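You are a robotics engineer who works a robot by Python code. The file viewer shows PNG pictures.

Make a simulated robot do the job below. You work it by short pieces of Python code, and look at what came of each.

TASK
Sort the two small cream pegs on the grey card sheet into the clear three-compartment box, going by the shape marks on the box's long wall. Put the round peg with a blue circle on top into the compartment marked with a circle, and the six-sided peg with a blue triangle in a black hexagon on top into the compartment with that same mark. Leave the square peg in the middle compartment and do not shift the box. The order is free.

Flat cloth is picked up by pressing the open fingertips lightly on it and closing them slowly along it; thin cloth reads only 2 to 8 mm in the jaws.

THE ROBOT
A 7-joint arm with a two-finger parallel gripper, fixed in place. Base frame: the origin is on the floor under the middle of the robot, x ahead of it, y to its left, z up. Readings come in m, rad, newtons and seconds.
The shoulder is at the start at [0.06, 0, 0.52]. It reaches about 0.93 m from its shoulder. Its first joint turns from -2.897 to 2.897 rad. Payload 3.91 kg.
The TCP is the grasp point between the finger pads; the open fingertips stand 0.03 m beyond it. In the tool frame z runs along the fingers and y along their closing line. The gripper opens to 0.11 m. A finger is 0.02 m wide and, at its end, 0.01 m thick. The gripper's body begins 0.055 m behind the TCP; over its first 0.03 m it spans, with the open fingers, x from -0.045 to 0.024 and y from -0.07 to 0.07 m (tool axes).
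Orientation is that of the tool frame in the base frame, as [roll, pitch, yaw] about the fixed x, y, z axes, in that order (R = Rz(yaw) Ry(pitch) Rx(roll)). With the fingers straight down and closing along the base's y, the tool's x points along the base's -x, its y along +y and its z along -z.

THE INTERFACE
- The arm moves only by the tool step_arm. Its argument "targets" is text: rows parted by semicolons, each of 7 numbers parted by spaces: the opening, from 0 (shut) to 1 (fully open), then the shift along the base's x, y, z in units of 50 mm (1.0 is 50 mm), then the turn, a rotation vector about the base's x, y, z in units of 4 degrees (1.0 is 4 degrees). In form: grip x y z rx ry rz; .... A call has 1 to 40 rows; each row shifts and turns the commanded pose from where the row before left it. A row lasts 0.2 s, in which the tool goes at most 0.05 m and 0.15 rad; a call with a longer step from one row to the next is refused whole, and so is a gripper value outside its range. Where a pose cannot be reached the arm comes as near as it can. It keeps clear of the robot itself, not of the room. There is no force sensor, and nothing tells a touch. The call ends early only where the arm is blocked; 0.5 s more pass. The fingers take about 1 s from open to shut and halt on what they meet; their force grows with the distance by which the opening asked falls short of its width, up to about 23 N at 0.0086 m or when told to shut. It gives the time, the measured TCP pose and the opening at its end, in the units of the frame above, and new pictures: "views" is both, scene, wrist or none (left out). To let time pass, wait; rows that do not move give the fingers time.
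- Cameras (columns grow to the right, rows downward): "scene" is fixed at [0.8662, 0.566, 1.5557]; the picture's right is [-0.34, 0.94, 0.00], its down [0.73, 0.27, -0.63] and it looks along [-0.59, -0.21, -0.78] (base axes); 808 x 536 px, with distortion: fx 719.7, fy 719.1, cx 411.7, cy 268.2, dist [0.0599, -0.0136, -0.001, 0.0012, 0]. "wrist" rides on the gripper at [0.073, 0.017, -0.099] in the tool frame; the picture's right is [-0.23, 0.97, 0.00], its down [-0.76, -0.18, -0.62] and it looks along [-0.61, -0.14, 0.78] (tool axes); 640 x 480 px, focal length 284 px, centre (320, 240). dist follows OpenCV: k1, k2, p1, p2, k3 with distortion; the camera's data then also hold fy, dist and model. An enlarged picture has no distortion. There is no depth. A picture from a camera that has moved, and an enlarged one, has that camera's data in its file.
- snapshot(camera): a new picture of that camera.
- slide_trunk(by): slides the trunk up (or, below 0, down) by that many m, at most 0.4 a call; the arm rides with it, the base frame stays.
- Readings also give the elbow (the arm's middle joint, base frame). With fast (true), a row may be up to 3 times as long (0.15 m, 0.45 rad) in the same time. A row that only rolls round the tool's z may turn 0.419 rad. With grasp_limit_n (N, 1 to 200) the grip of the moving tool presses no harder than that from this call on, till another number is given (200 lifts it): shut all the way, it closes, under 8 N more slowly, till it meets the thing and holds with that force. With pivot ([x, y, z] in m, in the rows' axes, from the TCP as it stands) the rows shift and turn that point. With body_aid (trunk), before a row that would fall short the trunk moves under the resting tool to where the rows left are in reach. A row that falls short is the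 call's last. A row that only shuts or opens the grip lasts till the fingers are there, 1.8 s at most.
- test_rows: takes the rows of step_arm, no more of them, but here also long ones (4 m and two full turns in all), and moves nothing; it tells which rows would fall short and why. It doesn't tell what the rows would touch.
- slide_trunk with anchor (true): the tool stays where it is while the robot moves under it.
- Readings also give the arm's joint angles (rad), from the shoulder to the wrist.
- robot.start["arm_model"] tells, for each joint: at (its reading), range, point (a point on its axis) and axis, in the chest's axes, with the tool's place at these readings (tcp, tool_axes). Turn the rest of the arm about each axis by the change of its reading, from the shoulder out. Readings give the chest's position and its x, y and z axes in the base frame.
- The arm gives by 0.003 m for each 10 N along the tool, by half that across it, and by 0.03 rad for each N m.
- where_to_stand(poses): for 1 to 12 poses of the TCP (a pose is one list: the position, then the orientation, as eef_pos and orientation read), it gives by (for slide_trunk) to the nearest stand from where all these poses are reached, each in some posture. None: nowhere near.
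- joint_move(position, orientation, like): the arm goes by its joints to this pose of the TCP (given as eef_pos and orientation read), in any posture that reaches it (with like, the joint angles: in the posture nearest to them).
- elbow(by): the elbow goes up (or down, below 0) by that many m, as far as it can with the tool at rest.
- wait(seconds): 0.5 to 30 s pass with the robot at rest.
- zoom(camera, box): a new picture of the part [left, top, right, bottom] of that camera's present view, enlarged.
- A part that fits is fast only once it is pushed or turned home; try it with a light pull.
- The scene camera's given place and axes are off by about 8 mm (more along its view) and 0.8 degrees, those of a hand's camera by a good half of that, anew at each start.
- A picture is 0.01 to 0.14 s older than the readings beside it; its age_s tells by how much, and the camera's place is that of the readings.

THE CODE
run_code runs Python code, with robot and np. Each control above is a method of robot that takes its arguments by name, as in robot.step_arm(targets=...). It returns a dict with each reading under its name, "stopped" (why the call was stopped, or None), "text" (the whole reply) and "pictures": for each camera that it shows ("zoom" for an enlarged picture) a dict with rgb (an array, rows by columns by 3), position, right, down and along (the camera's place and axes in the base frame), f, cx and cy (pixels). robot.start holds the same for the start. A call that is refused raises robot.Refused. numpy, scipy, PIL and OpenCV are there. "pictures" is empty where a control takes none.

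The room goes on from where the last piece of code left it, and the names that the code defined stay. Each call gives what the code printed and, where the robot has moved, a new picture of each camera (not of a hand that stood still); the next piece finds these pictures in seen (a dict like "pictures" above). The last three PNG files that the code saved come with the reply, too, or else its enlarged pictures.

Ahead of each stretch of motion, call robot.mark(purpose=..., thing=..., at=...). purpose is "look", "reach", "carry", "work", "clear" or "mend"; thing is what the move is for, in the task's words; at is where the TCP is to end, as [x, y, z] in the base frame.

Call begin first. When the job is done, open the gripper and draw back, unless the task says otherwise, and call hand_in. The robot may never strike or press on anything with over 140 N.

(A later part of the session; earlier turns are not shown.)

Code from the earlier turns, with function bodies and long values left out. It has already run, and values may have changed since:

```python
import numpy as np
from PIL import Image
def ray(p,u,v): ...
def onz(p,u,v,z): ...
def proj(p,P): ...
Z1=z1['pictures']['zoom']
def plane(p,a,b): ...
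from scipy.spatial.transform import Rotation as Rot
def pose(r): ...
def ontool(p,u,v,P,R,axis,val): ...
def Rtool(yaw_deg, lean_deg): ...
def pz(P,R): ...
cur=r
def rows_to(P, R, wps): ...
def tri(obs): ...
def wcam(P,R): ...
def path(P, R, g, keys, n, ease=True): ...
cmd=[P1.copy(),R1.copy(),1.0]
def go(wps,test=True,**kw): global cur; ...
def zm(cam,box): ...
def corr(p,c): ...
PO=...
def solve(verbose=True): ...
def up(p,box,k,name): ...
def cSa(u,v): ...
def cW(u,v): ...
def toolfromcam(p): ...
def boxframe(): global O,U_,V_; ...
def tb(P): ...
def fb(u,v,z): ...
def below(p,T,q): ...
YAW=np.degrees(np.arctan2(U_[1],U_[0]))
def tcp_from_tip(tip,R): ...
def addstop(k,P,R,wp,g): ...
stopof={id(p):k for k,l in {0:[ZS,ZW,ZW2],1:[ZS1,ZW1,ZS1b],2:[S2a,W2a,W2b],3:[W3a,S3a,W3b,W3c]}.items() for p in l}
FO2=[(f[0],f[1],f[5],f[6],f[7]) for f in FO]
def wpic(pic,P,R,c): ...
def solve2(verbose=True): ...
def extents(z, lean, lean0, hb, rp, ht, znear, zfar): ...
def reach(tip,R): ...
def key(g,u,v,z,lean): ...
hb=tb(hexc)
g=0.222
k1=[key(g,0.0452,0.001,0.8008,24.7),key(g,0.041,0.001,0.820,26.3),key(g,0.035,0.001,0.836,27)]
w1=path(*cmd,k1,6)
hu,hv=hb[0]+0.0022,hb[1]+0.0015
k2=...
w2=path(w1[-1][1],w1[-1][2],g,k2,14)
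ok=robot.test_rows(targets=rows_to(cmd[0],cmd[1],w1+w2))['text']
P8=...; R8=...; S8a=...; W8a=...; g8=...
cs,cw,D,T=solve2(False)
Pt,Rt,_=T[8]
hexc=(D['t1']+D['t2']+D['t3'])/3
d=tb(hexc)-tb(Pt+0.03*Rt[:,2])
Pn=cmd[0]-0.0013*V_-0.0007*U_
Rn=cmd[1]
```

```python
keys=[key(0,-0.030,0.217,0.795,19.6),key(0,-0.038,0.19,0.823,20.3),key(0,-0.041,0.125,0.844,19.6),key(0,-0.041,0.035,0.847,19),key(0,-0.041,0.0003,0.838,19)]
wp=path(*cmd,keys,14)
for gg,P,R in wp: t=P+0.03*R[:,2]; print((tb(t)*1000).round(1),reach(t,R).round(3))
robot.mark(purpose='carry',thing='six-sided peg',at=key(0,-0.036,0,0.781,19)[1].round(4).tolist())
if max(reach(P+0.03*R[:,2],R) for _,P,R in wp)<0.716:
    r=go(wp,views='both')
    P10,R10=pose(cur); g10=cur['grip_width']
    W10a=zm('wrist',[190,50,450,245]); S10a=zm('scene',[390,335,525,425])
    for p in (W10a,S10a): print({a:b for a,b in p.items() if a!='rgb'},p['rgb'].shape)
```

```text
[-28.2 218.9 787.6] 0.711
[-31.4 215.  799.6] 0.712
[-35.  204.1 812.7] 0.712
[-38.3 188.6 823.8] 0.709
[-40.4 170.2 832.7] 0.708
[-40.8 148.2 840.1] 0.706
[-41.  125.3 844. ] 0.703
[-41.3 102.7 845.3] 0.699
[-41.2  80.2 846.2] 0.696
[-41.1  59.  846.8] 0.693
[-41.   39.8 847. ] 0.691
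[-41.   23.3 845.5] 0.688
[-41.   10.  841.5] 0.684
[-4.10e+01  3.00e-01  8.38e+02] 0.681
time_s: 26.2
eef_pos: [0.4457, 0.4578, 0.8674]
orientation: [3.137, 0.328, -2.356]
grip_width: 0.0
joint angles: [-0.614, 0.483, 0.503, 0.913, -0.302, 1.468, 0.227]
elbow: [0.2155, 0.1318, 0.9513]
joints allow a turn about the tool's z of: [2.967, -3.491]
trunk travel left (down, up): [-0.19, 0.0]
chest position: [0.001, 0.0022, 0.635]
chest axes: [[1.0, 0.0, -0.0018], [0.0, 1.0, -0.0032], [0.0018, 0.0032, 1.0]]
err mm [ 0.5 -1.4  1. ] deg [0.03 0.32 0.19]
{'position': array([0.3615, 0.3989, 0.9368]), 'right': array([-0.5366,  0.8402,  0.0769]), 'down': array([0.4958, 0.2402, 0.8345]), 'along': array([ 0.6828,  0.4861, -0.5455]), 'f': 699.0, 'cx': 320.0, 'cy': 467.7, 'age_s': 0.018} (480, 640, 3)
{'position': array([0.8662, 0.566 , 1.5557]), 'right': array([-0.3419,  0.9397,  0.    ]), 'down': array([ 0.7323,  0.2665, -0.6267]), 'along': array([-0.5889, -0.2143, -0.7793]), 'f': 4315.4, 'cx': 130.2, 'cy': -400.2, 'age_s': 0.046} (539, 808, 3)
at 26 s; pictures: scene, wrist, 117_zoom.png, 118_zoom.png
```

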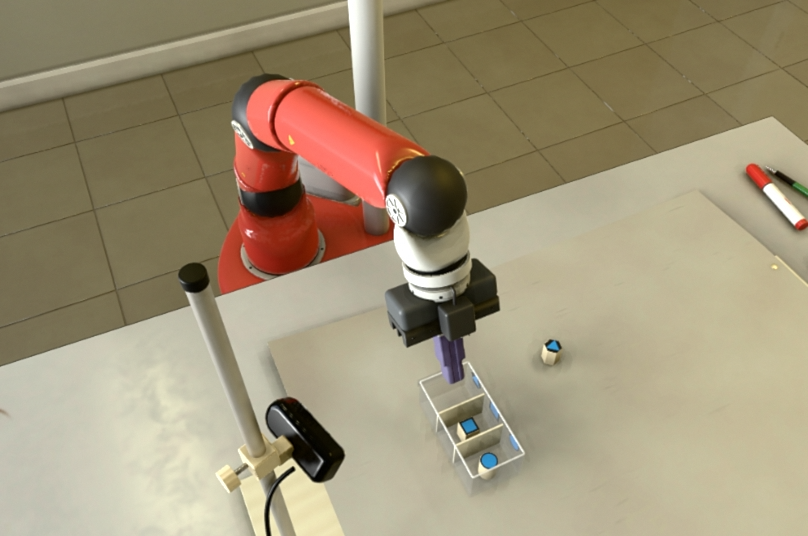

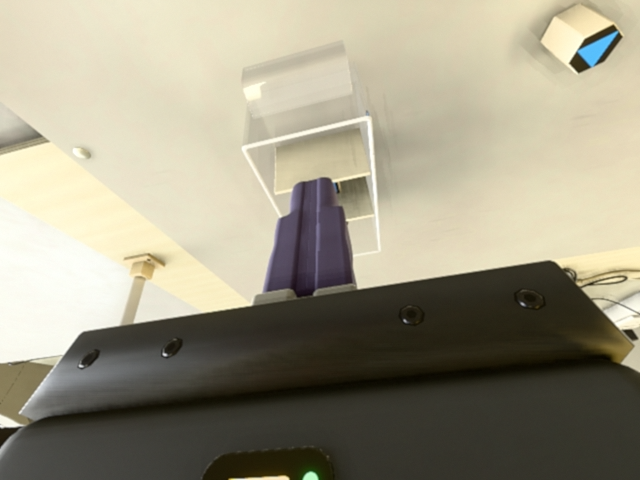

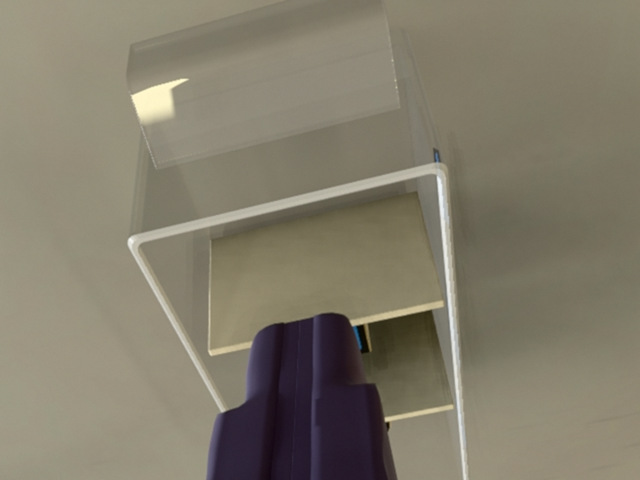

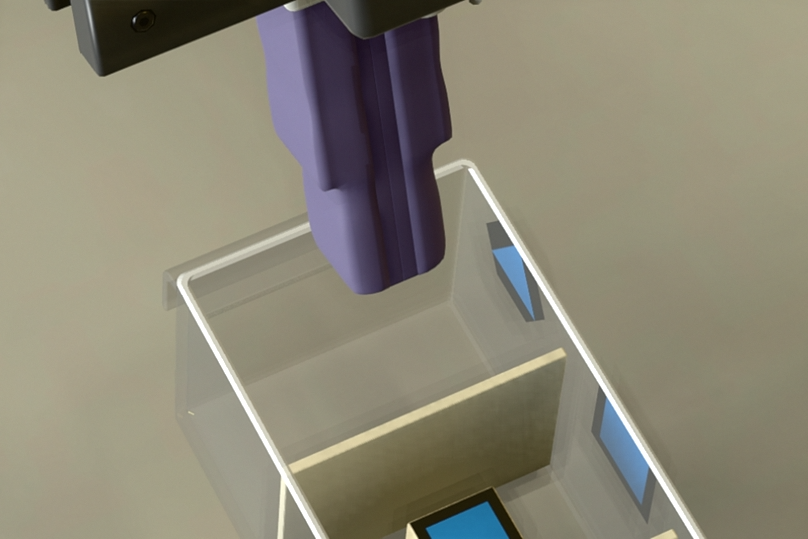

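```python
S10b=zm('scene',[485,305,620,395]); W10b=zm('wrist',[520,0,640,90])
for p in (S10b,W10b): print({a:b for a,b in p.items() if a!='rgb'},p['rgb'].shape)
up(S10b,(300,180,520,400),4,'a.png'); up(W10b,(0,0,640,480),2,'b.png')
```

```text
{'position': array([0.8662, 0.566 , 1.5557]), 'right': array([-0.3419,  0.9397,  0.    ]), 'down': array([ 0.7323,  0.2665, -0.6267]), 'along': array([-0.5889, -0.2143, -0.7793]), 'f': 4307.6, 'cx': -434.4, 'cy': -219.4, 'age_s': 0.046} (539, 808, 3)
{'position': array([0.3615, 0.3989, 0.9368]), 'right': array([-0.5366,  0.8402,  0.0769]), 'down': array([0.4958, 0.2402, 0.8345]), 'along': array([ 0.6828,  0.4861, -0.5455]), 'f': 1514.6, 'cx': -1066.7, 'cy': 1280.0, 'age_s': 0.018} (480, 640, 3)
at 26 s; pictures: a.png, b.png
```

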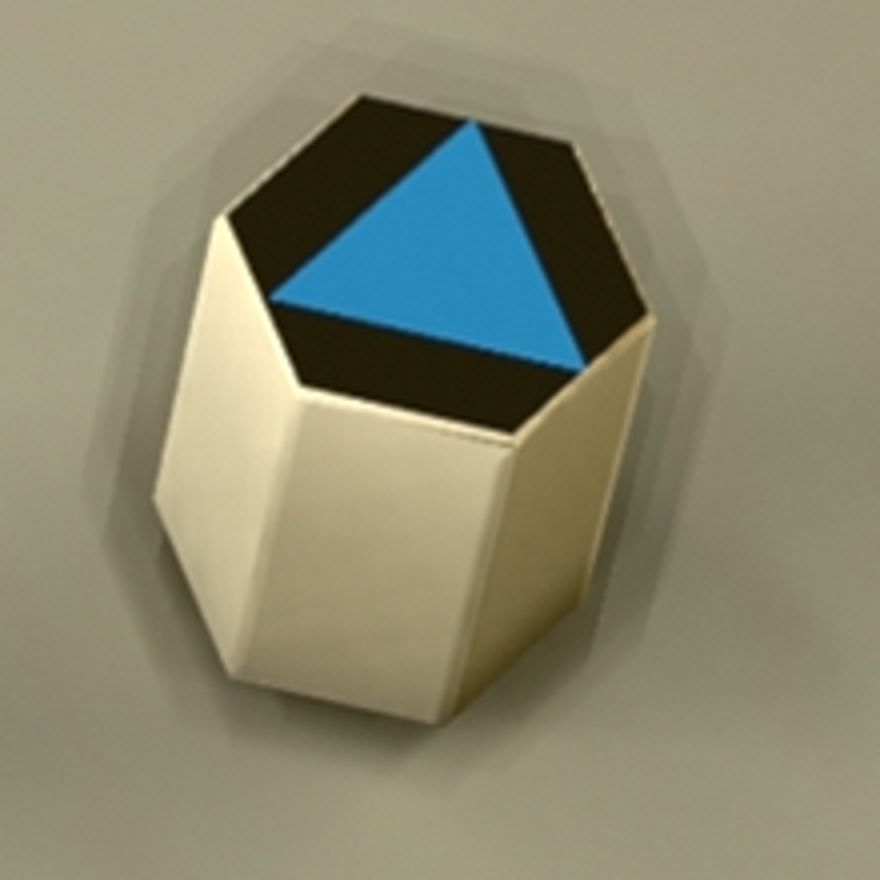

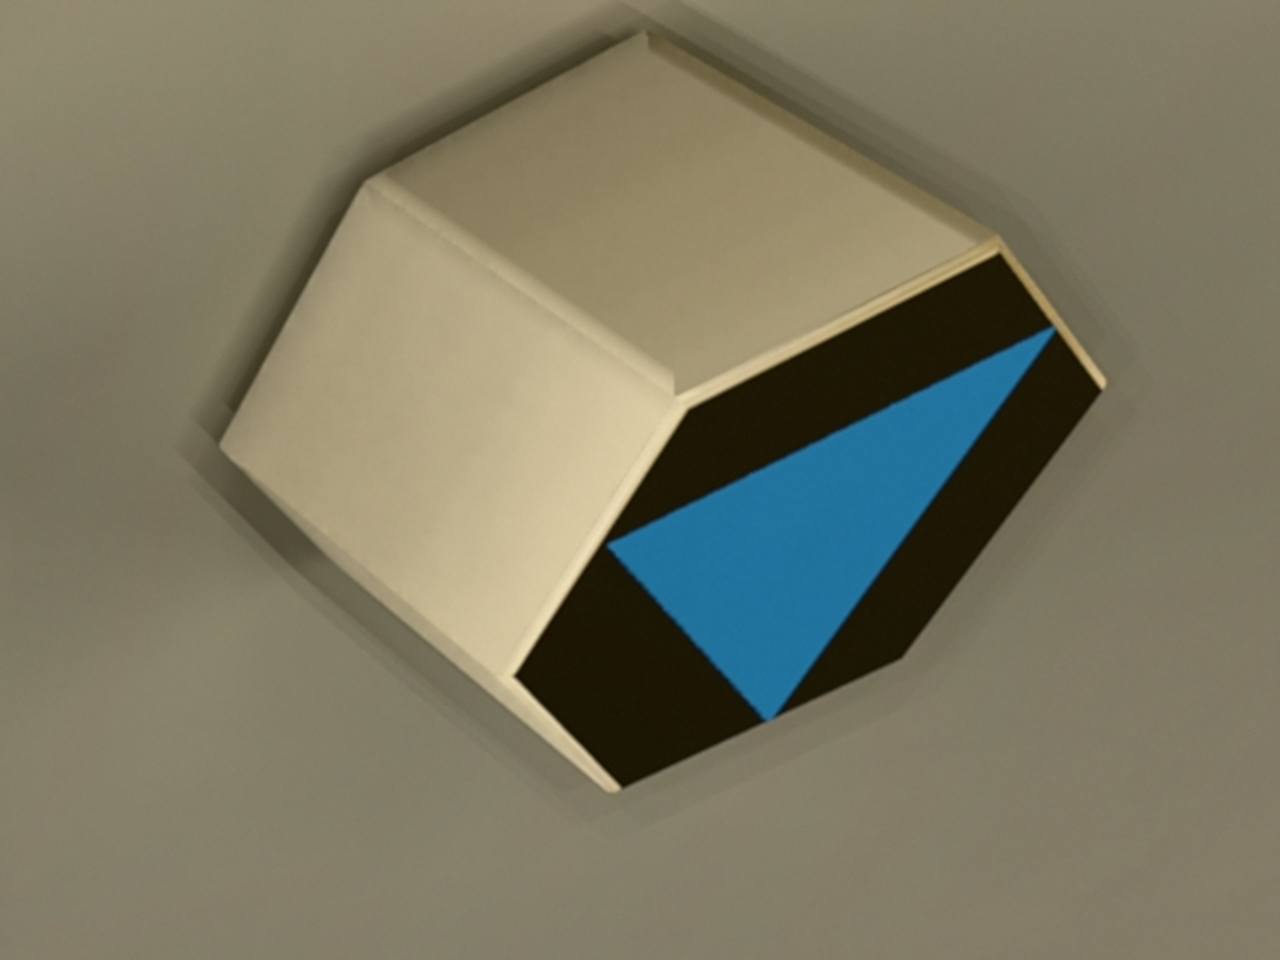

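```python
addstop(10,P10,R10,W10a,0.0)
for p in (W10a,S10a,W10b,S10b): stopof[id(p)]=10
def c4(u,v): return (300+u/4-0.375,180+v/4-0.375)
PO['n1']=[('s',S10b,c4(473,118)),('w',W10b,cSa(1057,327))]
PO['n2']=[('s',S10b,c4(587,372)),('w',W10b,cSa(768,722))]
PO['n3']=[('s',S10b,c4(269,300)),('w',W10b,cSa(606,544))]
PO['A']+=[('w',W10a,(132,241))]; PO['B']+=[('w',W10a,(441,168))]; PO['d1L']+=[('w',W10a,(209,350))]; PO['d1R']+=[('w',W10a,(442,301))]
cs,cw,D,T=solve2(False); boxframe()
n=np.array([D[k] for k in ('n1','n2','n3')]); nc=n.mean(0); print(n.round(4),(tb(nc)*1000).round(1))
angs=[np.degrees(np.arctan2(*(q-nc)[[1,0]])) for q in n]; print('flat normals',np.round(angs,1),np.round(np.array(angs)%60,1))
Pt,Rt,_=T[10]; print('true - cmd (box axes)',((tb(Pt)-tb(cmd[0]))*1000).round(1))
for lean in (12,13,14,15,16,19):
    for depth in (0.0125,0.017,0.019):
        zt_=0.766+0.027-depth+0.0008
        nn,f,lo=extents(zt_,lean,lean,0.027-depth,0.0105,depth,0.8165,0.8105)
        print(lean,depth,'margin',round((0.0405-(f-nn))/2,4),'u',round(((-0.063-nn)+(-0.0225-f))/2,4),'reach grasp',reach(nc-[0,0,depth],Rtool(np.mean(np.array(angs)%60)+30,lean)).round(3),'hover',reach(fb(-0.041,0.03,0.843),Rtool(YAW,lean)).round(3))
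```

```text
10 cam-derived minus reading [-1.   0.4 -0.7] [ 0.12  0.02 -0.02]
O [0.4813 0.4949 0.    ] yaw 44.95
[[0.3296 0.5616 0.7907]
 [0.3434 0.5707 0.791 ]
 [0.3443 0.5541 0.7906]] [-53.1 148.  790.8]
flat normals [-176.9   63.5  -57.2] [3.1 3.5 2.8]
true - cmd (box axes) [-0.8 -0.9  0.4]
12 0.0125 margin 0.006 u -0.039 reach grasp 0.694 hover 0.713
12 0.017 margin 0.0055 u -0.0385 reach grasp 0.691 hover 0.713
12 0.019 margin 0.0053 u -0.0383 reach grasp 0.69 hover 0.713
13 0.0125 margin 0.0056 u -0.0386 reach grasp 0.691 hover 0.71
13 0.017 margin 0.0051 u -0.0381 reach grasp 0.688 hover 0.71
13 0.019 margin 0.0048 u -0.0378 reach grasp 0.687 hover 0.71
14 0.0125 margin 0.0052 u -0.0382 reach grasp 0.687 hover 0.706
14 0.017 margin 0.0047 u -0.0377 reach grasp 0.685 hover 0.706
14 0.019 margin 0.0044 u -0.0374 reach grasp 0.684 hover 0.706
15 0.0125 margin 0.0049 u -0.0379 reach grasp 0.684 hover 0.702
15 0.017 margin 0.0043 u -0.0373 reach grasp 0.681 hover 0.702
15 0.019 margin 0.004 u -0.037 reach grasp 0.68 hover 0.702
16 0.0125 margin 0.0045 u -0.0375 reach grasp 0.681 hover 0.699
16 0.017 margin 0.0039 u -0.0369 reach grasp 0.678 hover 0.699
16 0.019 margin 0.0036 u -0.0366 reach grasp 0.677 hover 0.699
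19 0.0125 margin 0.0034 u -0.0364 reach grasp 0.67 hover 0.687
19 0.017 margin 0.0025 u -0.0355 reach grasp 0.668 hover 0.687
19 0.019 margin 0.0022 u -0.0352 reach grasp 0.667 hover 0.687
at 26 s; pictures: none, as the robot has not moved
```

```python
yh=33.1; Rh=Rtool(yh,14); e=np.array([np.cos(np.radians(yh)),np.sin(np.radians(yh)),0]); ey=np.array([-e[1],e[0],0])
tiph=np.array([nc[0],nc[1],0.7903-0.018])+0.0012*e+0.0008*ey
def keyy(g,tip,yaw,lean):
    R=Rtool(yaw,lean); return (g,tcp_from_tip(tip,R),R)
keys=[keyy(0.3,fb(-0.050,0.065,0.838),40,17),keyy(0.42,fb(-0.062,0.135,0.822),34.5,15),keyy(0.42,tiph-0.025*Rh[:,2],yh,14),keyy(0.42,tiph,yh,14)]
wp=path(*cmd,keys,12)
for gg,P,R in wp: t=P+0.03*R[:,2]; print(round(gg,2),(tb(t)*1000).round(1),reach(t,R).round(3))
robot.mark(purpose='mend',thing='six-sided peg',at=keys[-1][1].round(4).tolist())
r=go(wp,views='both')
P11,R11=pose(cur); g11=cur['grip_width']
W11a=zm('wrist',[230,130,430,280]); S11a=zm('scene',[485,305,620,395])
```

```text
0.04 [-42.2   9.5 838.1] 0.682
0.1 [-43.9  22.4 838.1] 0.684
0.18 [-46.   38.2 838.1] 0.686
0.26 [-48.6  56.  838. ] 0.689
0.32 [-52.   75.6 837.6] 0.692
0.35 [-57.   97.6 834.6] 0.694
0.38 [-61.3 118.2 829.4] 0.695
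0.42 [-62.2 133.8 822.7] 0.697
0.42 [-59.7 144.9 809.8] 0.697
0.42 [-57.3 150.1 794.2] 0.693
0.42 [-54.4 150.3 781.7] 0.689
0.42 [-51.8 148.6 772.3] 0.685
time_s: 29.0
eef_pos: [0.3347, 0.5598, 0.8025]
orientation: [3.136, 0.24, -2.566]
grip_width: 0.0459
joint angles: [-0.951, 0.609, 0.433, 0.876, -0.396, 1.506, 0.7]
elbow: [0.1889, 0.2053, 0.9236]
joints allow a turn about the tool's z of: [2.443, -3.84]
trunk travel left (down, up): [-0.19, 0.0]
chest position: [0.0007, 0.0027, 0.635]
chest axes: [[1.0, 0.0, -0.0012], [0.0, 1.0, -0.0041], [0.0012, 0.0041, 1.0]]
err mm [1.1 0.3 1.1] deg [ 0.13  0.38 -0.04]
at 29 s; pictures: scene, wrist, 124_zoom.png, 125_zoom.png
```

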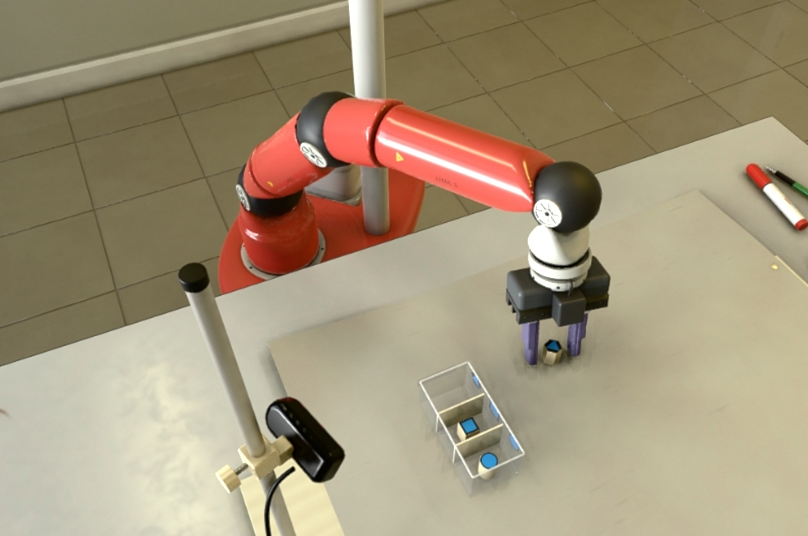

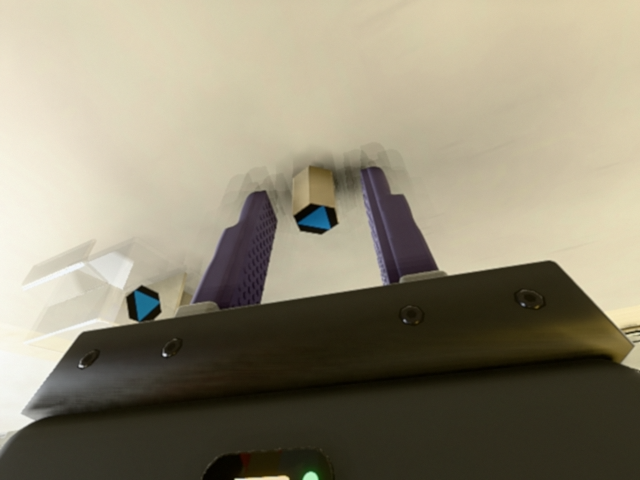

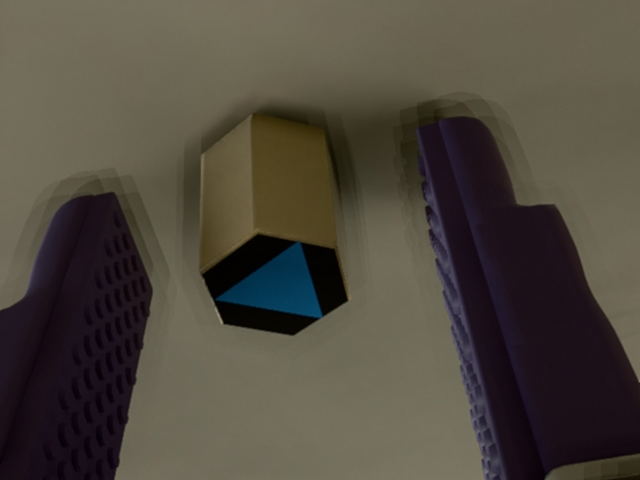

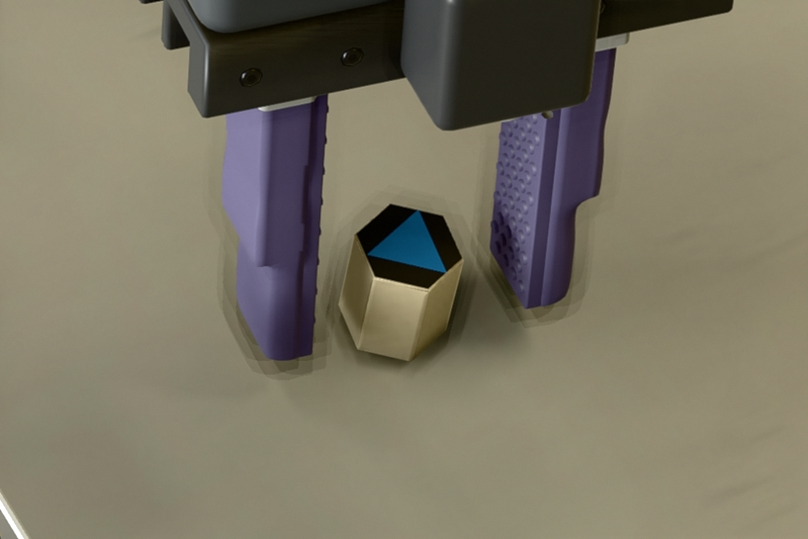

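```python
addstop(11,P11,R11,W11a,g11)
for p in (W11a,S11a): stopof[id(p)]=11
for cam,pic,l in [('s',S11a,[(-1,1,526,308),(1,1,490,250),(-1,-1,312,354)]),('w',W11a,[(1,-1,114,192),(-1,-1,152,290),(1,1,417,127)])]:
    for sx,sy,u,v in l: FO2.append((cam,pic,sx,sy,np.array([u,v],float)))
PO['n1']+=[('w',W11a,(299,241))]; PO['n2']+=[('w',W11a,(322,318))]; PO['n3']+=[('w',W11a,(215,300))]
cs,cw,D,T=solve2(False); boxframe()
n=np.array([D[k] for k in ('n1','n2','n3')]); nc=n.mean(0); Pt,Rt,_=T[11]
d=nc-(Pt+0.03*Rt[:,2]); print('peg top minus tip: along',(d@e*1000).round(1),'across',(d@ey*1000).round(1),'up',(d[2]*1000).round(1))
print('normals',np.round(np.array([np.degrees(np.arctan2(*(q-nc)[[1,0]])) for q in n])%60,1),'tool y',np.degrees(np.arctan2(Rt[1,1],Rt[0,1]))%60)
if abs(d@ey)<0.002 and -0.004<d@e<0.001:
    Pn=cmd[0]+(d@ey)*ey; Rn=cmd[1]
    r=go([(0.30,Pn,Rn),(0.23,Pn,Rn),(0.0,Pn,Rn)],views='both',grasp_limit_n=200)
    W12a=zm('wrist',[230,130,430,280]); S12a=zm('scene',[485,305,620,395])
```

```text
11 cam-derived minus reading [ 0.1  0.1 -1.2] [ 0.14 -0.04  0.1 ]
O [0.4813 0.495  0.    ] yaw 44.95
peg top minus tip: along -2.5 across -0.1 up 18.1
normals [2.8 3.4 2.9] tool y 3.0956400861427227
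time_s: 30.4
eef_pos: [0.3348, 0.5599, 0.8022]
orientation: [3.138, 0.247, -2.564]
grip_width: 0.0193
joint angles: [-0.951, 0.606, 0.431, 0.88, -0.4, 1.503, 0.702]
elbow: [0.1882, 0.2056, 0.9225]
joints allow a turn about the tool's z of: [2.443, -3.84]
trunk travel left (down, up): [-0.19, 0.0]
chest position: [0.0007, 0.0027, 0.635]
chest axes: [[1.0, 0.0, -0.0012], [0.0, 1.0, -0.0041], [0.0012, 0.0041, 1.0]]
err mm [1.2 0.4 0.8] deg [ 0.25 -0.02  0.04]
at 30 s; pictures: scene, wrist, 129_zoom.png, 130_zoom.png
```

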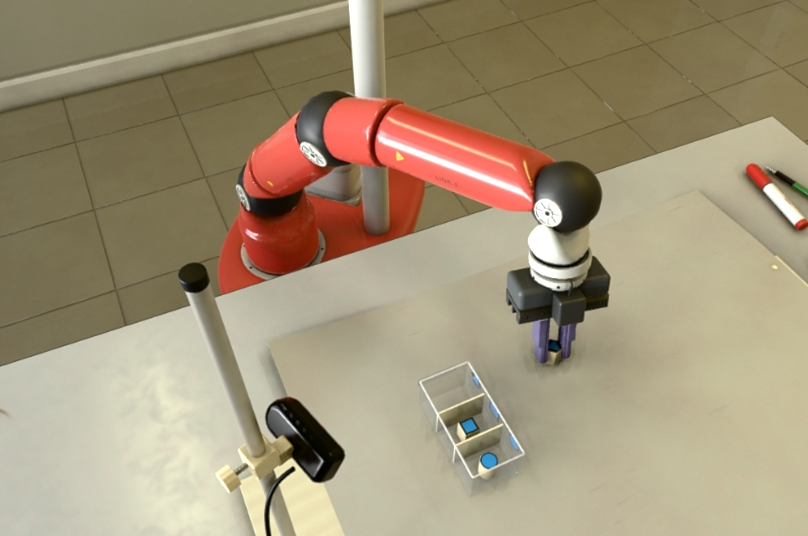

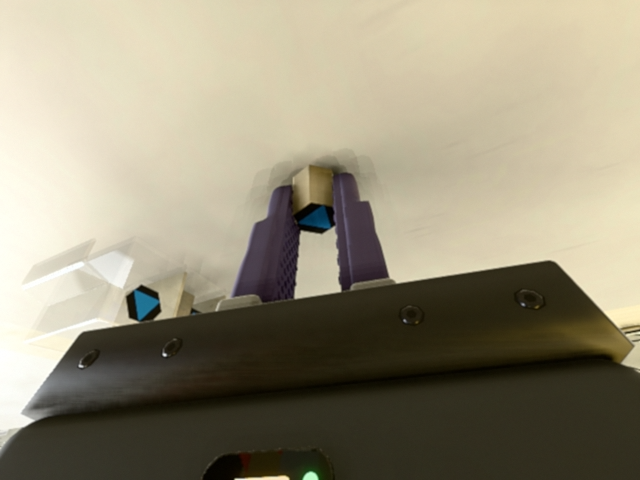

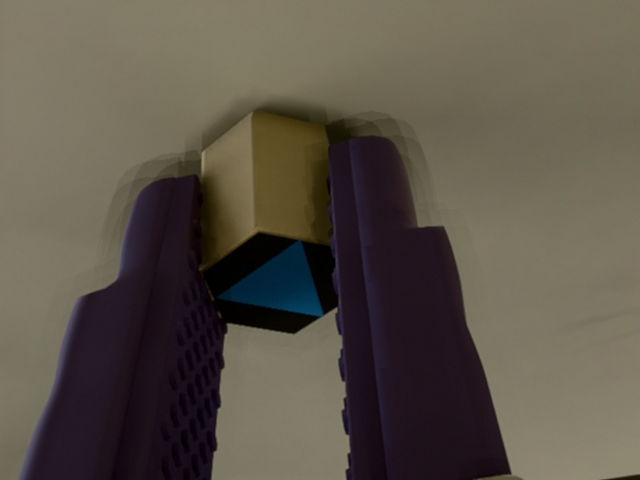

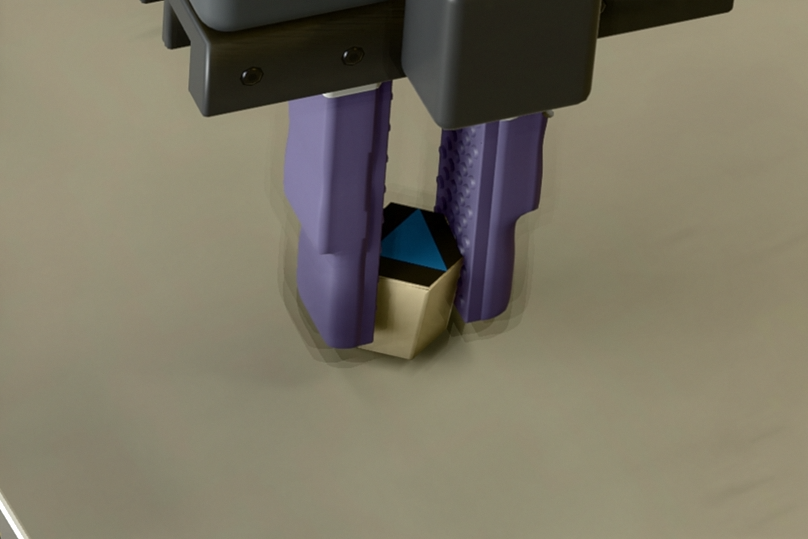

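```python
robot.mark(purpose='carry',thing='six-sided peg',at=key(0,-0.0375,0,0.776,14)[1].round(4).tolist())
t0=cmd[0]+0.03*cmd[1][:,2]; b0=tb(t0)
r=go(path(*cmd,[keyy(0,fb(b0[0],b0[1]-0.002,0.782),33.5,14),keyy(0,fb(b0[0]+0.001,b0[1]-0.010,0.796),35,14.3)],4),views='both')
W13a=zm('wrist',[230,130,430,280])
def blue(p):
    a=p['rgb'].astype(int); m=(a[...,2]>a[...,0]+40)&(a[...,1]>a[...,0]+25); ys,xs=np.nonzero(m); return xs.mean().round(1),ys.mean().round(1),len(xs)
print(blue(W12a),blue(W13a))
```

```text
time_s: 31.6
eef_pos: [0.3406, 0.5523, 0.8262]
orientation: [3.141, 0.25, -2.534]
grip_width: 0.0193
joint angles: [-0.948, 0.607, 0.435, 0.808, -0.4, 1.562, 0.641]
elbow: [0.1866, 0.2043, 0.9233]
joints allow a turn about the tool's z of: [2.443, -3.84]
trunk travel left (down, up): [-0.19, 0.0]
chest position: [0.0006, 0.0025, 0.635]
chest axes: [[1.0, 0.0, -0.0011], [0.0, 1.0, -0.0039], [0.0011, 0.0039, 1.0]]
err mm [-0.8 -0.5  1.1] deg [ 0.04 -0.   -0.18]
(np.float64(280.7), np.float64(284.7), 3828) (np.float64(280.7), np.float64(286.5), 3451)
at 32 s; pictures: scene, wrist, 134_zoom.png
```

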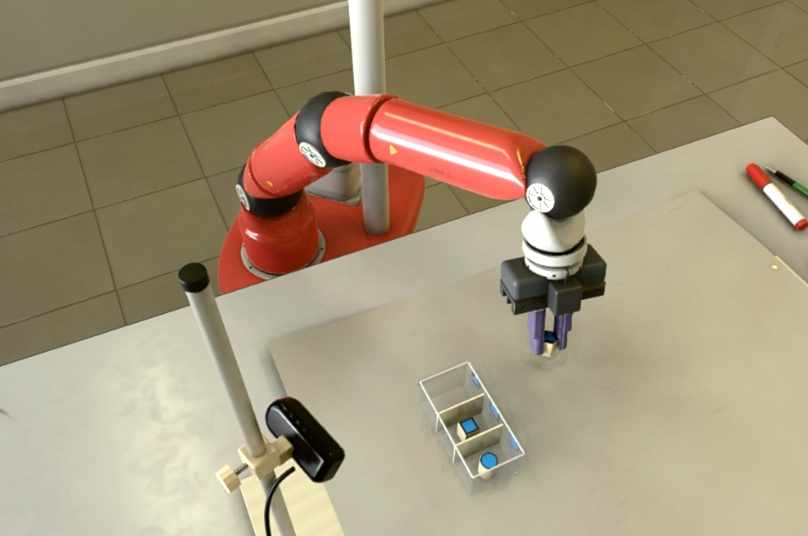

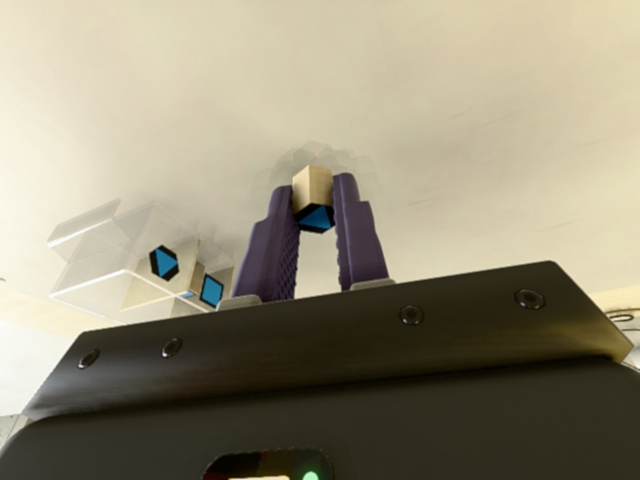

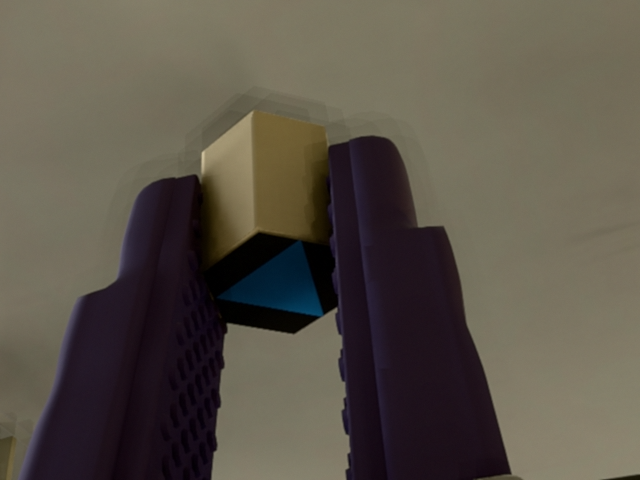

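```python
keys=[keyy(0,fb(-0.048,0.112,0.826),38,15),keyy(0,fb(-0.045,0.068,0.840),42,15.3),keyy(0,fb(-0.042,0.022,0.840),YAW,15),keyy(0,fb(-0.0405,0.001,0.832),YAW,14.5)]
wp=path(*cmd,keys,10)
for gg,P,R in wp: t=P+0.03*R[:,2]; print((tb(t)*1000).round(1),reach(t,R).round(3))
r=go(wp,views='both')
P14,R14=pose(cur); g14=cur['grip_width']
W14a=zm('wrist',[190,50,450,245]); S14a=zm('scene',[390,335,525,425]); W14b=zm('wrist',[230,130,430,280])
```

```text
[-50.2 133.2 804.7] 0.697
[-49.2 124.5 815.8] 0.701
[-48.  112.5 825.7] 0.703
[-46.8  96.3 833.6] 0.704
[-45.6  76.8 839.2] 0.703
[-44.3  57.4 840. ] 0.701
[-43.2  38.7 840. ] 0.7
[-42.   22.4 840. ] 0.699
[-41.1   9.6 836.5] 0.697
[-40.5   1.  832. ] 0.695
time_s: 34.0
eef_pos: [0.4454, 0.4612, 0.8602]
orientation: [3.138, 0.25, -2.361]
grip_width: 0.0193
joint angles: [-0.665, 0.557, 0.473, 0.789, -0.304, 1.59, 0.218]
elbow: [0.2291, 0.1547, 0.9342]
joints allow a turn about the tool's z of: [2.967, -3.316]
trunk travel left (down, up): [-0.19, 0.0]
chest position: [0.0011, 0.0023, 0.635]
chest axes: [[1.0, 0.0, -0.0019], [0.0, 1.0, -0.0035], [0.0019, 0.0035, 1.0]]
err mm [-1.2 -0.6 -0.8] deg [ 0.02  0.27 -0.13]
at 34 s; pictures: scene, wrist, 138_zoom.png, 139_zoom.png, 140_zoom.png
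```

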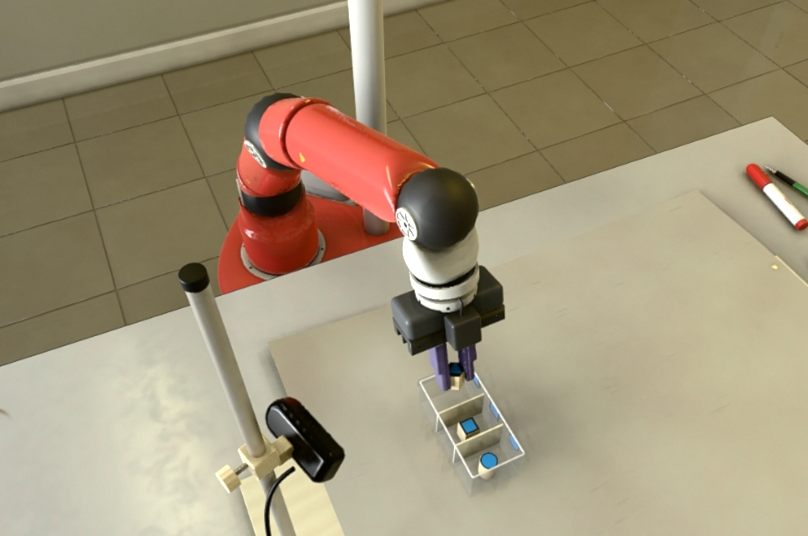

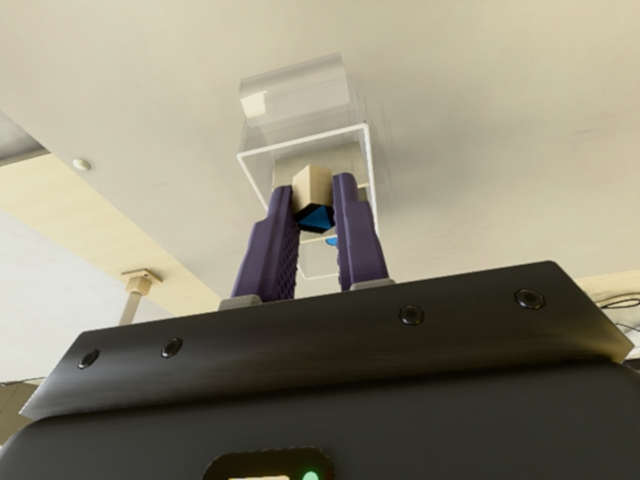

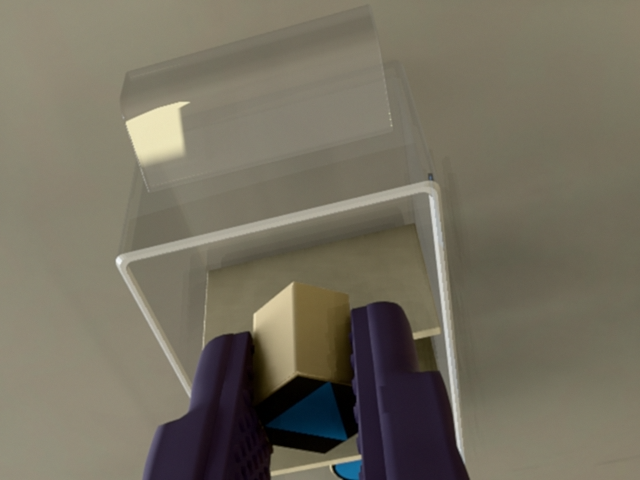

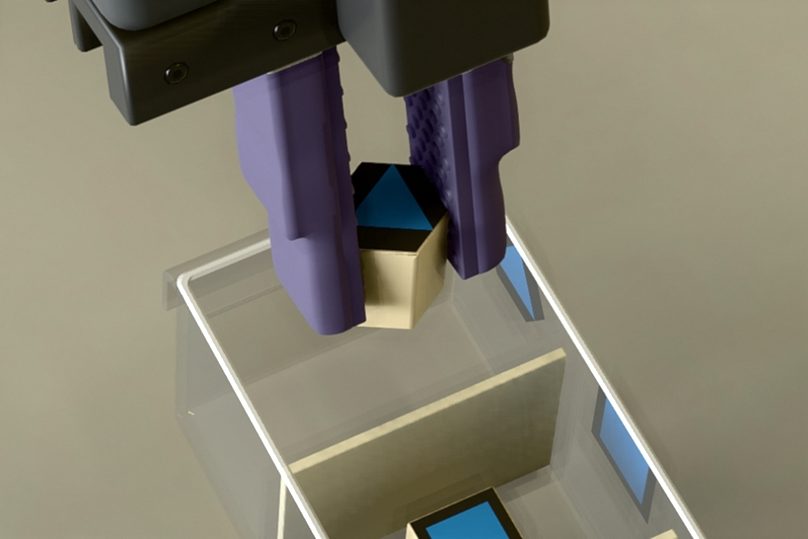

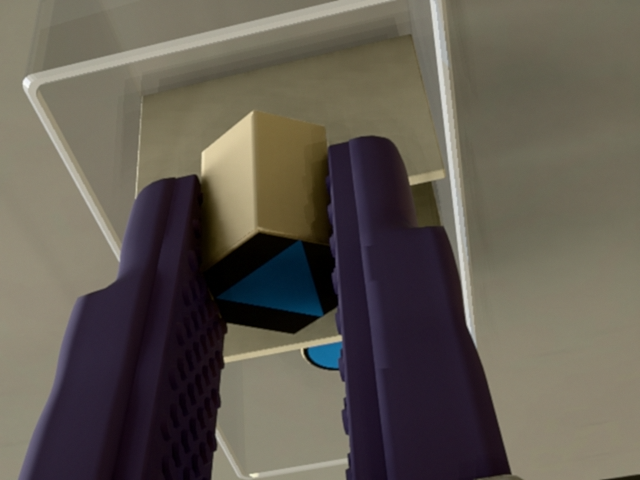

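```python
addstop(14,P14,R14,W14a,g14)
for p in (W14a,S14a,W14b): stopof[id(p)]=14
for cam,pic,l in [('s',S14a,[(-1,1,465,279),(-1,-1,366,320)])]:
    for sx,sy,u,v in l: FO2.append((cam,pic,sx,sy,np.array([u,v],float)))
PO['A']+=[('w',W14a,(121,261))]; PO['B']+=[('w',W14a,(433,186))]; PO['d1R']+=[('w',W14a,(439,327))]
cs,cw,D,T=solve2(False); boxframe()
Pt,Rt,_=T[14]; err=tb(Pt+0.03*Rt[:,2])-tb(cmd[0]+0.03*cmd[1][:,2]); print('tip',(tb(Pt+0.03*Rt[:,2])*1000).round(1),'err',(err*1000).round(1))
if np.abs(err).max()<0.003:
    du,dv=-0.7*err[0],0.0002-0.7*err[1]+0.0002
    zf=0.766+0.027-0.0181+0.0005
    keys=[key(0,-0.0415+du,dv,0.812,14.2),key(0,-0.0393+du,dv,0.793,14),key(0,-0.0372+du,dv,zf,14)]
    robot.mark(purpose='carry',thing='six-sided peg',at=keys[-1][1].round(4).tolist())
    r=go(path(*cmd,keys,8),views='both')
    P15,R15=pose(cur); g15=cur['grip_width']
    W15a=zm('wrist',[150,110,470,350]); S15a=zm('scene',[390,345,525,435])
    Pc,Rcc=toolfromcam(W15a); print((tb(P15+0.03*R15[:,2])*1000).round(1),(tb(Pc+0.03*Rcc[:,2])*1000).round(1))
    for p in (W15a,S15a): print({a:b for a,b in p.items() if a!='rgb'},p['rgb'].shape)
```

```text
14 cam-derived minus reading [-0.5  0.1  1.7] [0.11 0.13 0.03]
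O [0.4811 0.4949 0.    ] yaw 44.92
tip [-41.2   1.7 832.2] err [-0.8  0.7  0.2]
time_s: 36.2
eef_pos: [0.4511, 0.4637, 0.8053]
orientation: [3.14, 0.241, -2.359]
grip_width: 0.0193
joint angles: [-0.599, 0.527, 0.513, 1.011, -0.309, 1.421, 0.248]
elbow: [0.2297, 0.1373, 0.9386]
joints allow a turn about the tool's z of: [2.967, -3.491]
trunk travel left (down, up): [-0.19, 0.0]
chest position: [0.0015, 0.002, 0.6332]
chest axes: [[1.0, 0.0, -0.0018], [0.0, 1.0, -0.0034], [0.0018, 0.0034, 1.0]]
err mm [ 1.  -0.1  0.8] deg [-0.07  0.2  -0.05]
[-36.1  -0.8 776.2] [-38.1  -0.  776. ]
{'position': array([0.3704, 0.4081, 0.8836]), 'right': array([-0.5322,  0.8448,  0.0561]), 'down': array([0.5445, 0.2908, 0.7868]), 'along': array([ 0.6483,  0.4493, -0.6146]), 'f': 568.0, 'cx': 340.0, 'cy': 260.0, 'age_s': 0.032} (480, 640, 3)
{'position': array([0.8662, 0.566 , 1.5557]), 'right': array([-0.3419,  0.9397,  0.    ]), 'down': array([ 0.7323,  0.2665, -0.6267]), 'along': array([-0.5889, -0.2143, -0.7793]), 'f': 4315.4, 'cx': 130.2, 'cy': -460.0, 'age_s': 0.027} (539, 808, 3)
at 36 s; pictures: scene, wrist, 144_zoom.png, 145_zoom.png
```

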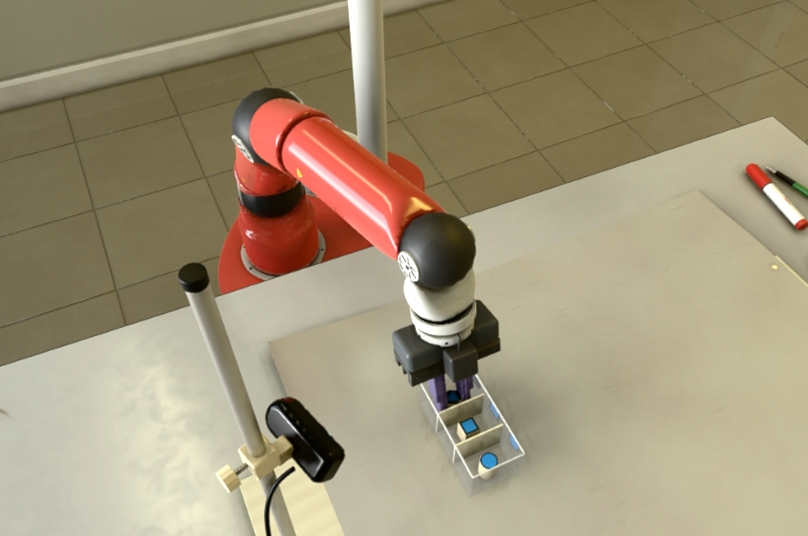

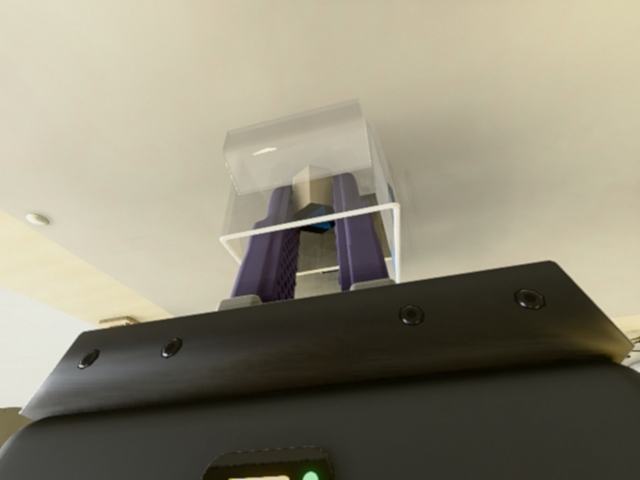

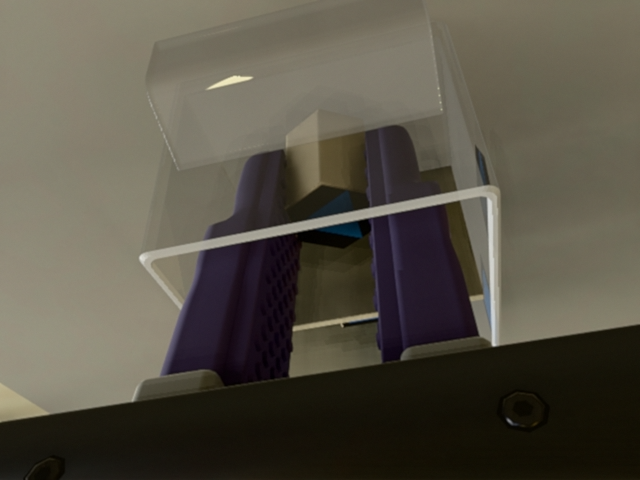

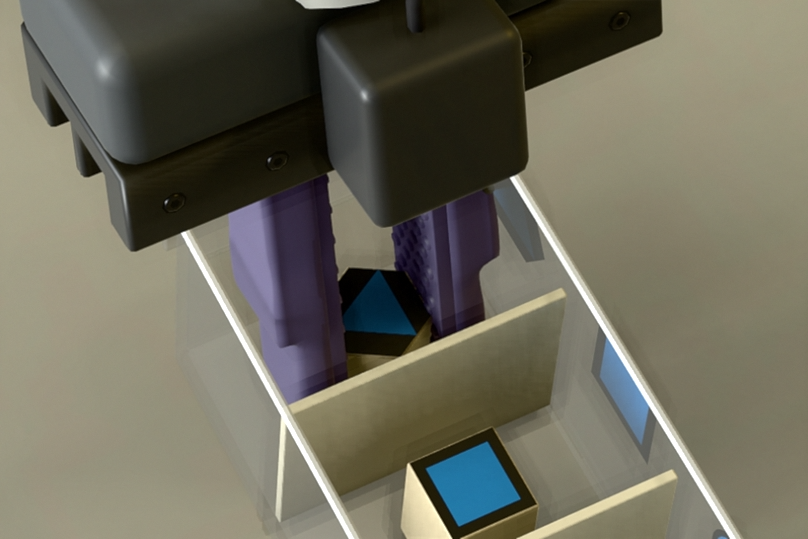

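```python
Pm=(P15+Pc)/2; Rm=Rot.from_matrix([R15,Rcc]).mean().as_matrix(); c=wpic(W15a,Pm,Rm,cw)
ya=(Rm.T@(onz(c,146,258,D['A'][2])-Pm))[1]; yb=(Rm.T@(onz(c,494,191,D['A'][2])-Pm))[1]; print('rim corners in tool y',ya.round(4),yb.round(4))
if abs(ya+yb)/2<0.0015:
    Pn=cmd[0]+[0,0,-0.0008]; Rn=cmd[1]
    robot.mark(purpose='clear',thing='six-sided peg',at=Pn.round(4).tolist())
    r=go([(0,Pn,Rn),(0.22,Pn,Rn),(0.22,Pn,Rn)],views='both')
    W16a=zm('wrist',[150,110,470,350]); S16a=zm('scene',[390,345,525,435])
```

```text
rim corners in tool y -0.0307 0.0322
time_s: 37.1
eef_pos: [0.4496, 0.4646, 0.8043]
orientation: [3.14, 0.238, -2.359]
grip_width: 0.024
joint angles: [-0.6, 0.531, 0.513, 1.011, -0.309, 1.421, 0.25]
elbow: [0.2297, 0.1373, 0.9386]
joints allow a turn about the tool's z of: [2.967, -3.491]
trunk travel left (down, up): [-0.19, 0.0]
chest position: [0.0014, 0.0019, 0.6332]
chest axes: [[1.0, 0.0, -0.0018], [0.0, 1.0, -0.0034], [0.0018, 0.0034, 1.0]]
err mm [-0.5  0.8  0.6] deg [-0.19  0.32 -0.05]
at 37 s; pictures: scene, wrist, 149_zoom.png, 150_zoom.png
```

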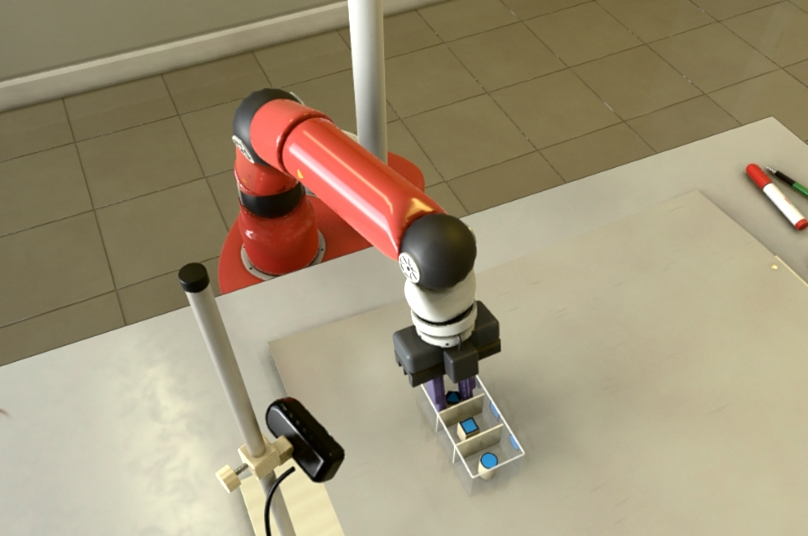

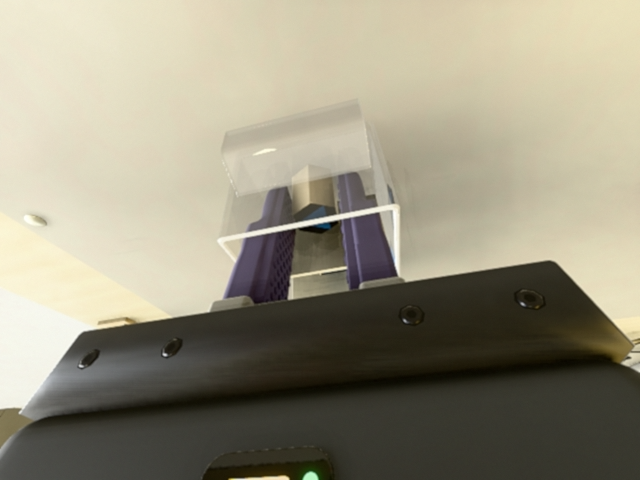

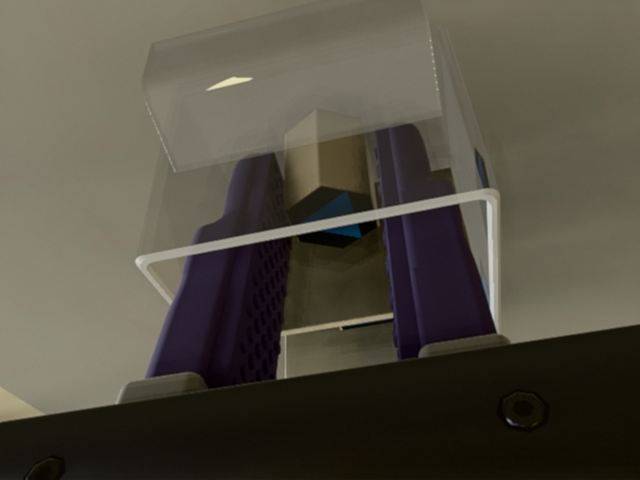

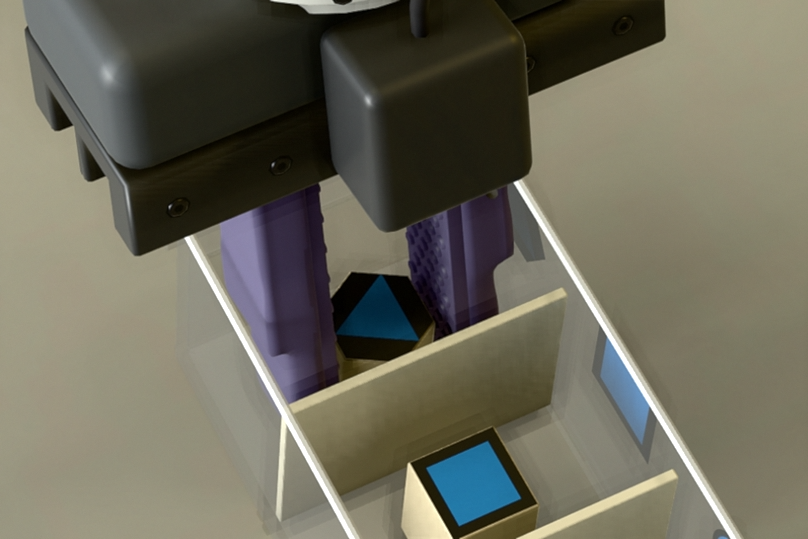

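```python
g=0.22
keys=[key(g,-0.0393+du,dv,0.793,14),key(g,-0.0418+du,dv,0.814,14),key(g,-0.046,dv,0.838,14.5),key(0.6,-0.08,dv,0.872,15),key(1.0,-0.15,dv,0.895,15)]
wp=path(*cmd,keys,13)
for gg,P,R in wp: t=P+0.03*R[:,2]; print(round(gg,2),(tb(t)*1000).round(1),reach(t,R).round(3))
robot.mark(purpose='clear',thing='six-sided peg',at=keys[-1][1].round(4).tolist())
r=go(wp,views='both')
Sf=zm('scene',[400,345,550,505]); Wf=zm('wrist',[200,100,440,280])
a=Z1['rgb'].astype(float); b=Sf['rgb'].astype(float)
Image.fromarray(np.clip(np.abs(a*b.mean()/a.mean()-b)*3,0,255).astype(np.uint8)).save('diff.png'); Image.fromarray(Sf['rgb']).save('final.png'); Image.fromarray(Wf['rgb']).save('finalw.png')
```

```text
0.22 [-3.750e+01 -1.000e-01  7.827e+02] 0.67
0.22 [-3.880e+01 -1.000e-01  7.938e+02] 0.675
0.22 [-4.030e+01 -1.000e-01  8.075e+02] 0.682
0.22 [-4.260e+01 -1.000e-01  8.232e+02] 0.689
0.23 [-4.650e+01 -1.000e-01  8.394e+02] 0.695
0.37 [-5.66e+01 -1.00e-01  8.54e+02] 0.695
0.52 [-7.140e+01 -1.000e-01  8.666e+02] 0.692
0.64 [-8.630e+01 -1.000e-01  8.754e+02] 0.686
0.73 [-1.011e+02 -1.000e-01  8.825e+02] 0.681
0.82 [-1.158e+02 -1.000e-01  8.881e+02] 0.674
0.89 [-1.295e+02 -1.000e-01  8.919e+02] 0.668
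0.96 [-1.412e+02 -1.000e-01  8.941e+02] 0.661
1.0 [-1.50e+02 -1.00e-01  8.95e+02] 0.656
time_s: 40.1
eef_pos: [0.3681, 0.3811, 0.9236]
orientation: [-3.141, 0.258, -2.359]
grip_width: 0.1098
joint angles: [-0.517, 0.23, 0.527, 1.086, -0.175, 1.6, 0.208]
elbow: [0.153, 0.0744, 0.9884]
joints allow a turn about the tool's z of: [2.793, -3.316]
trunk travel left (down, up): [-0.19, 0.0]
chest position: [0.0021, 0.0029, 0.6333]
chest axes: [[1.0, 0.0, -0.0009], [0.0, 1.0, -0.0027], [0.0009, 0.0027, 1.0]]
err mm [-1.4 -2.3 -0.4] deg [-0.18  0.13 -0.08]
at 40 s; pictures: scene, wrist, diff.png, final.png, finalw.png
```

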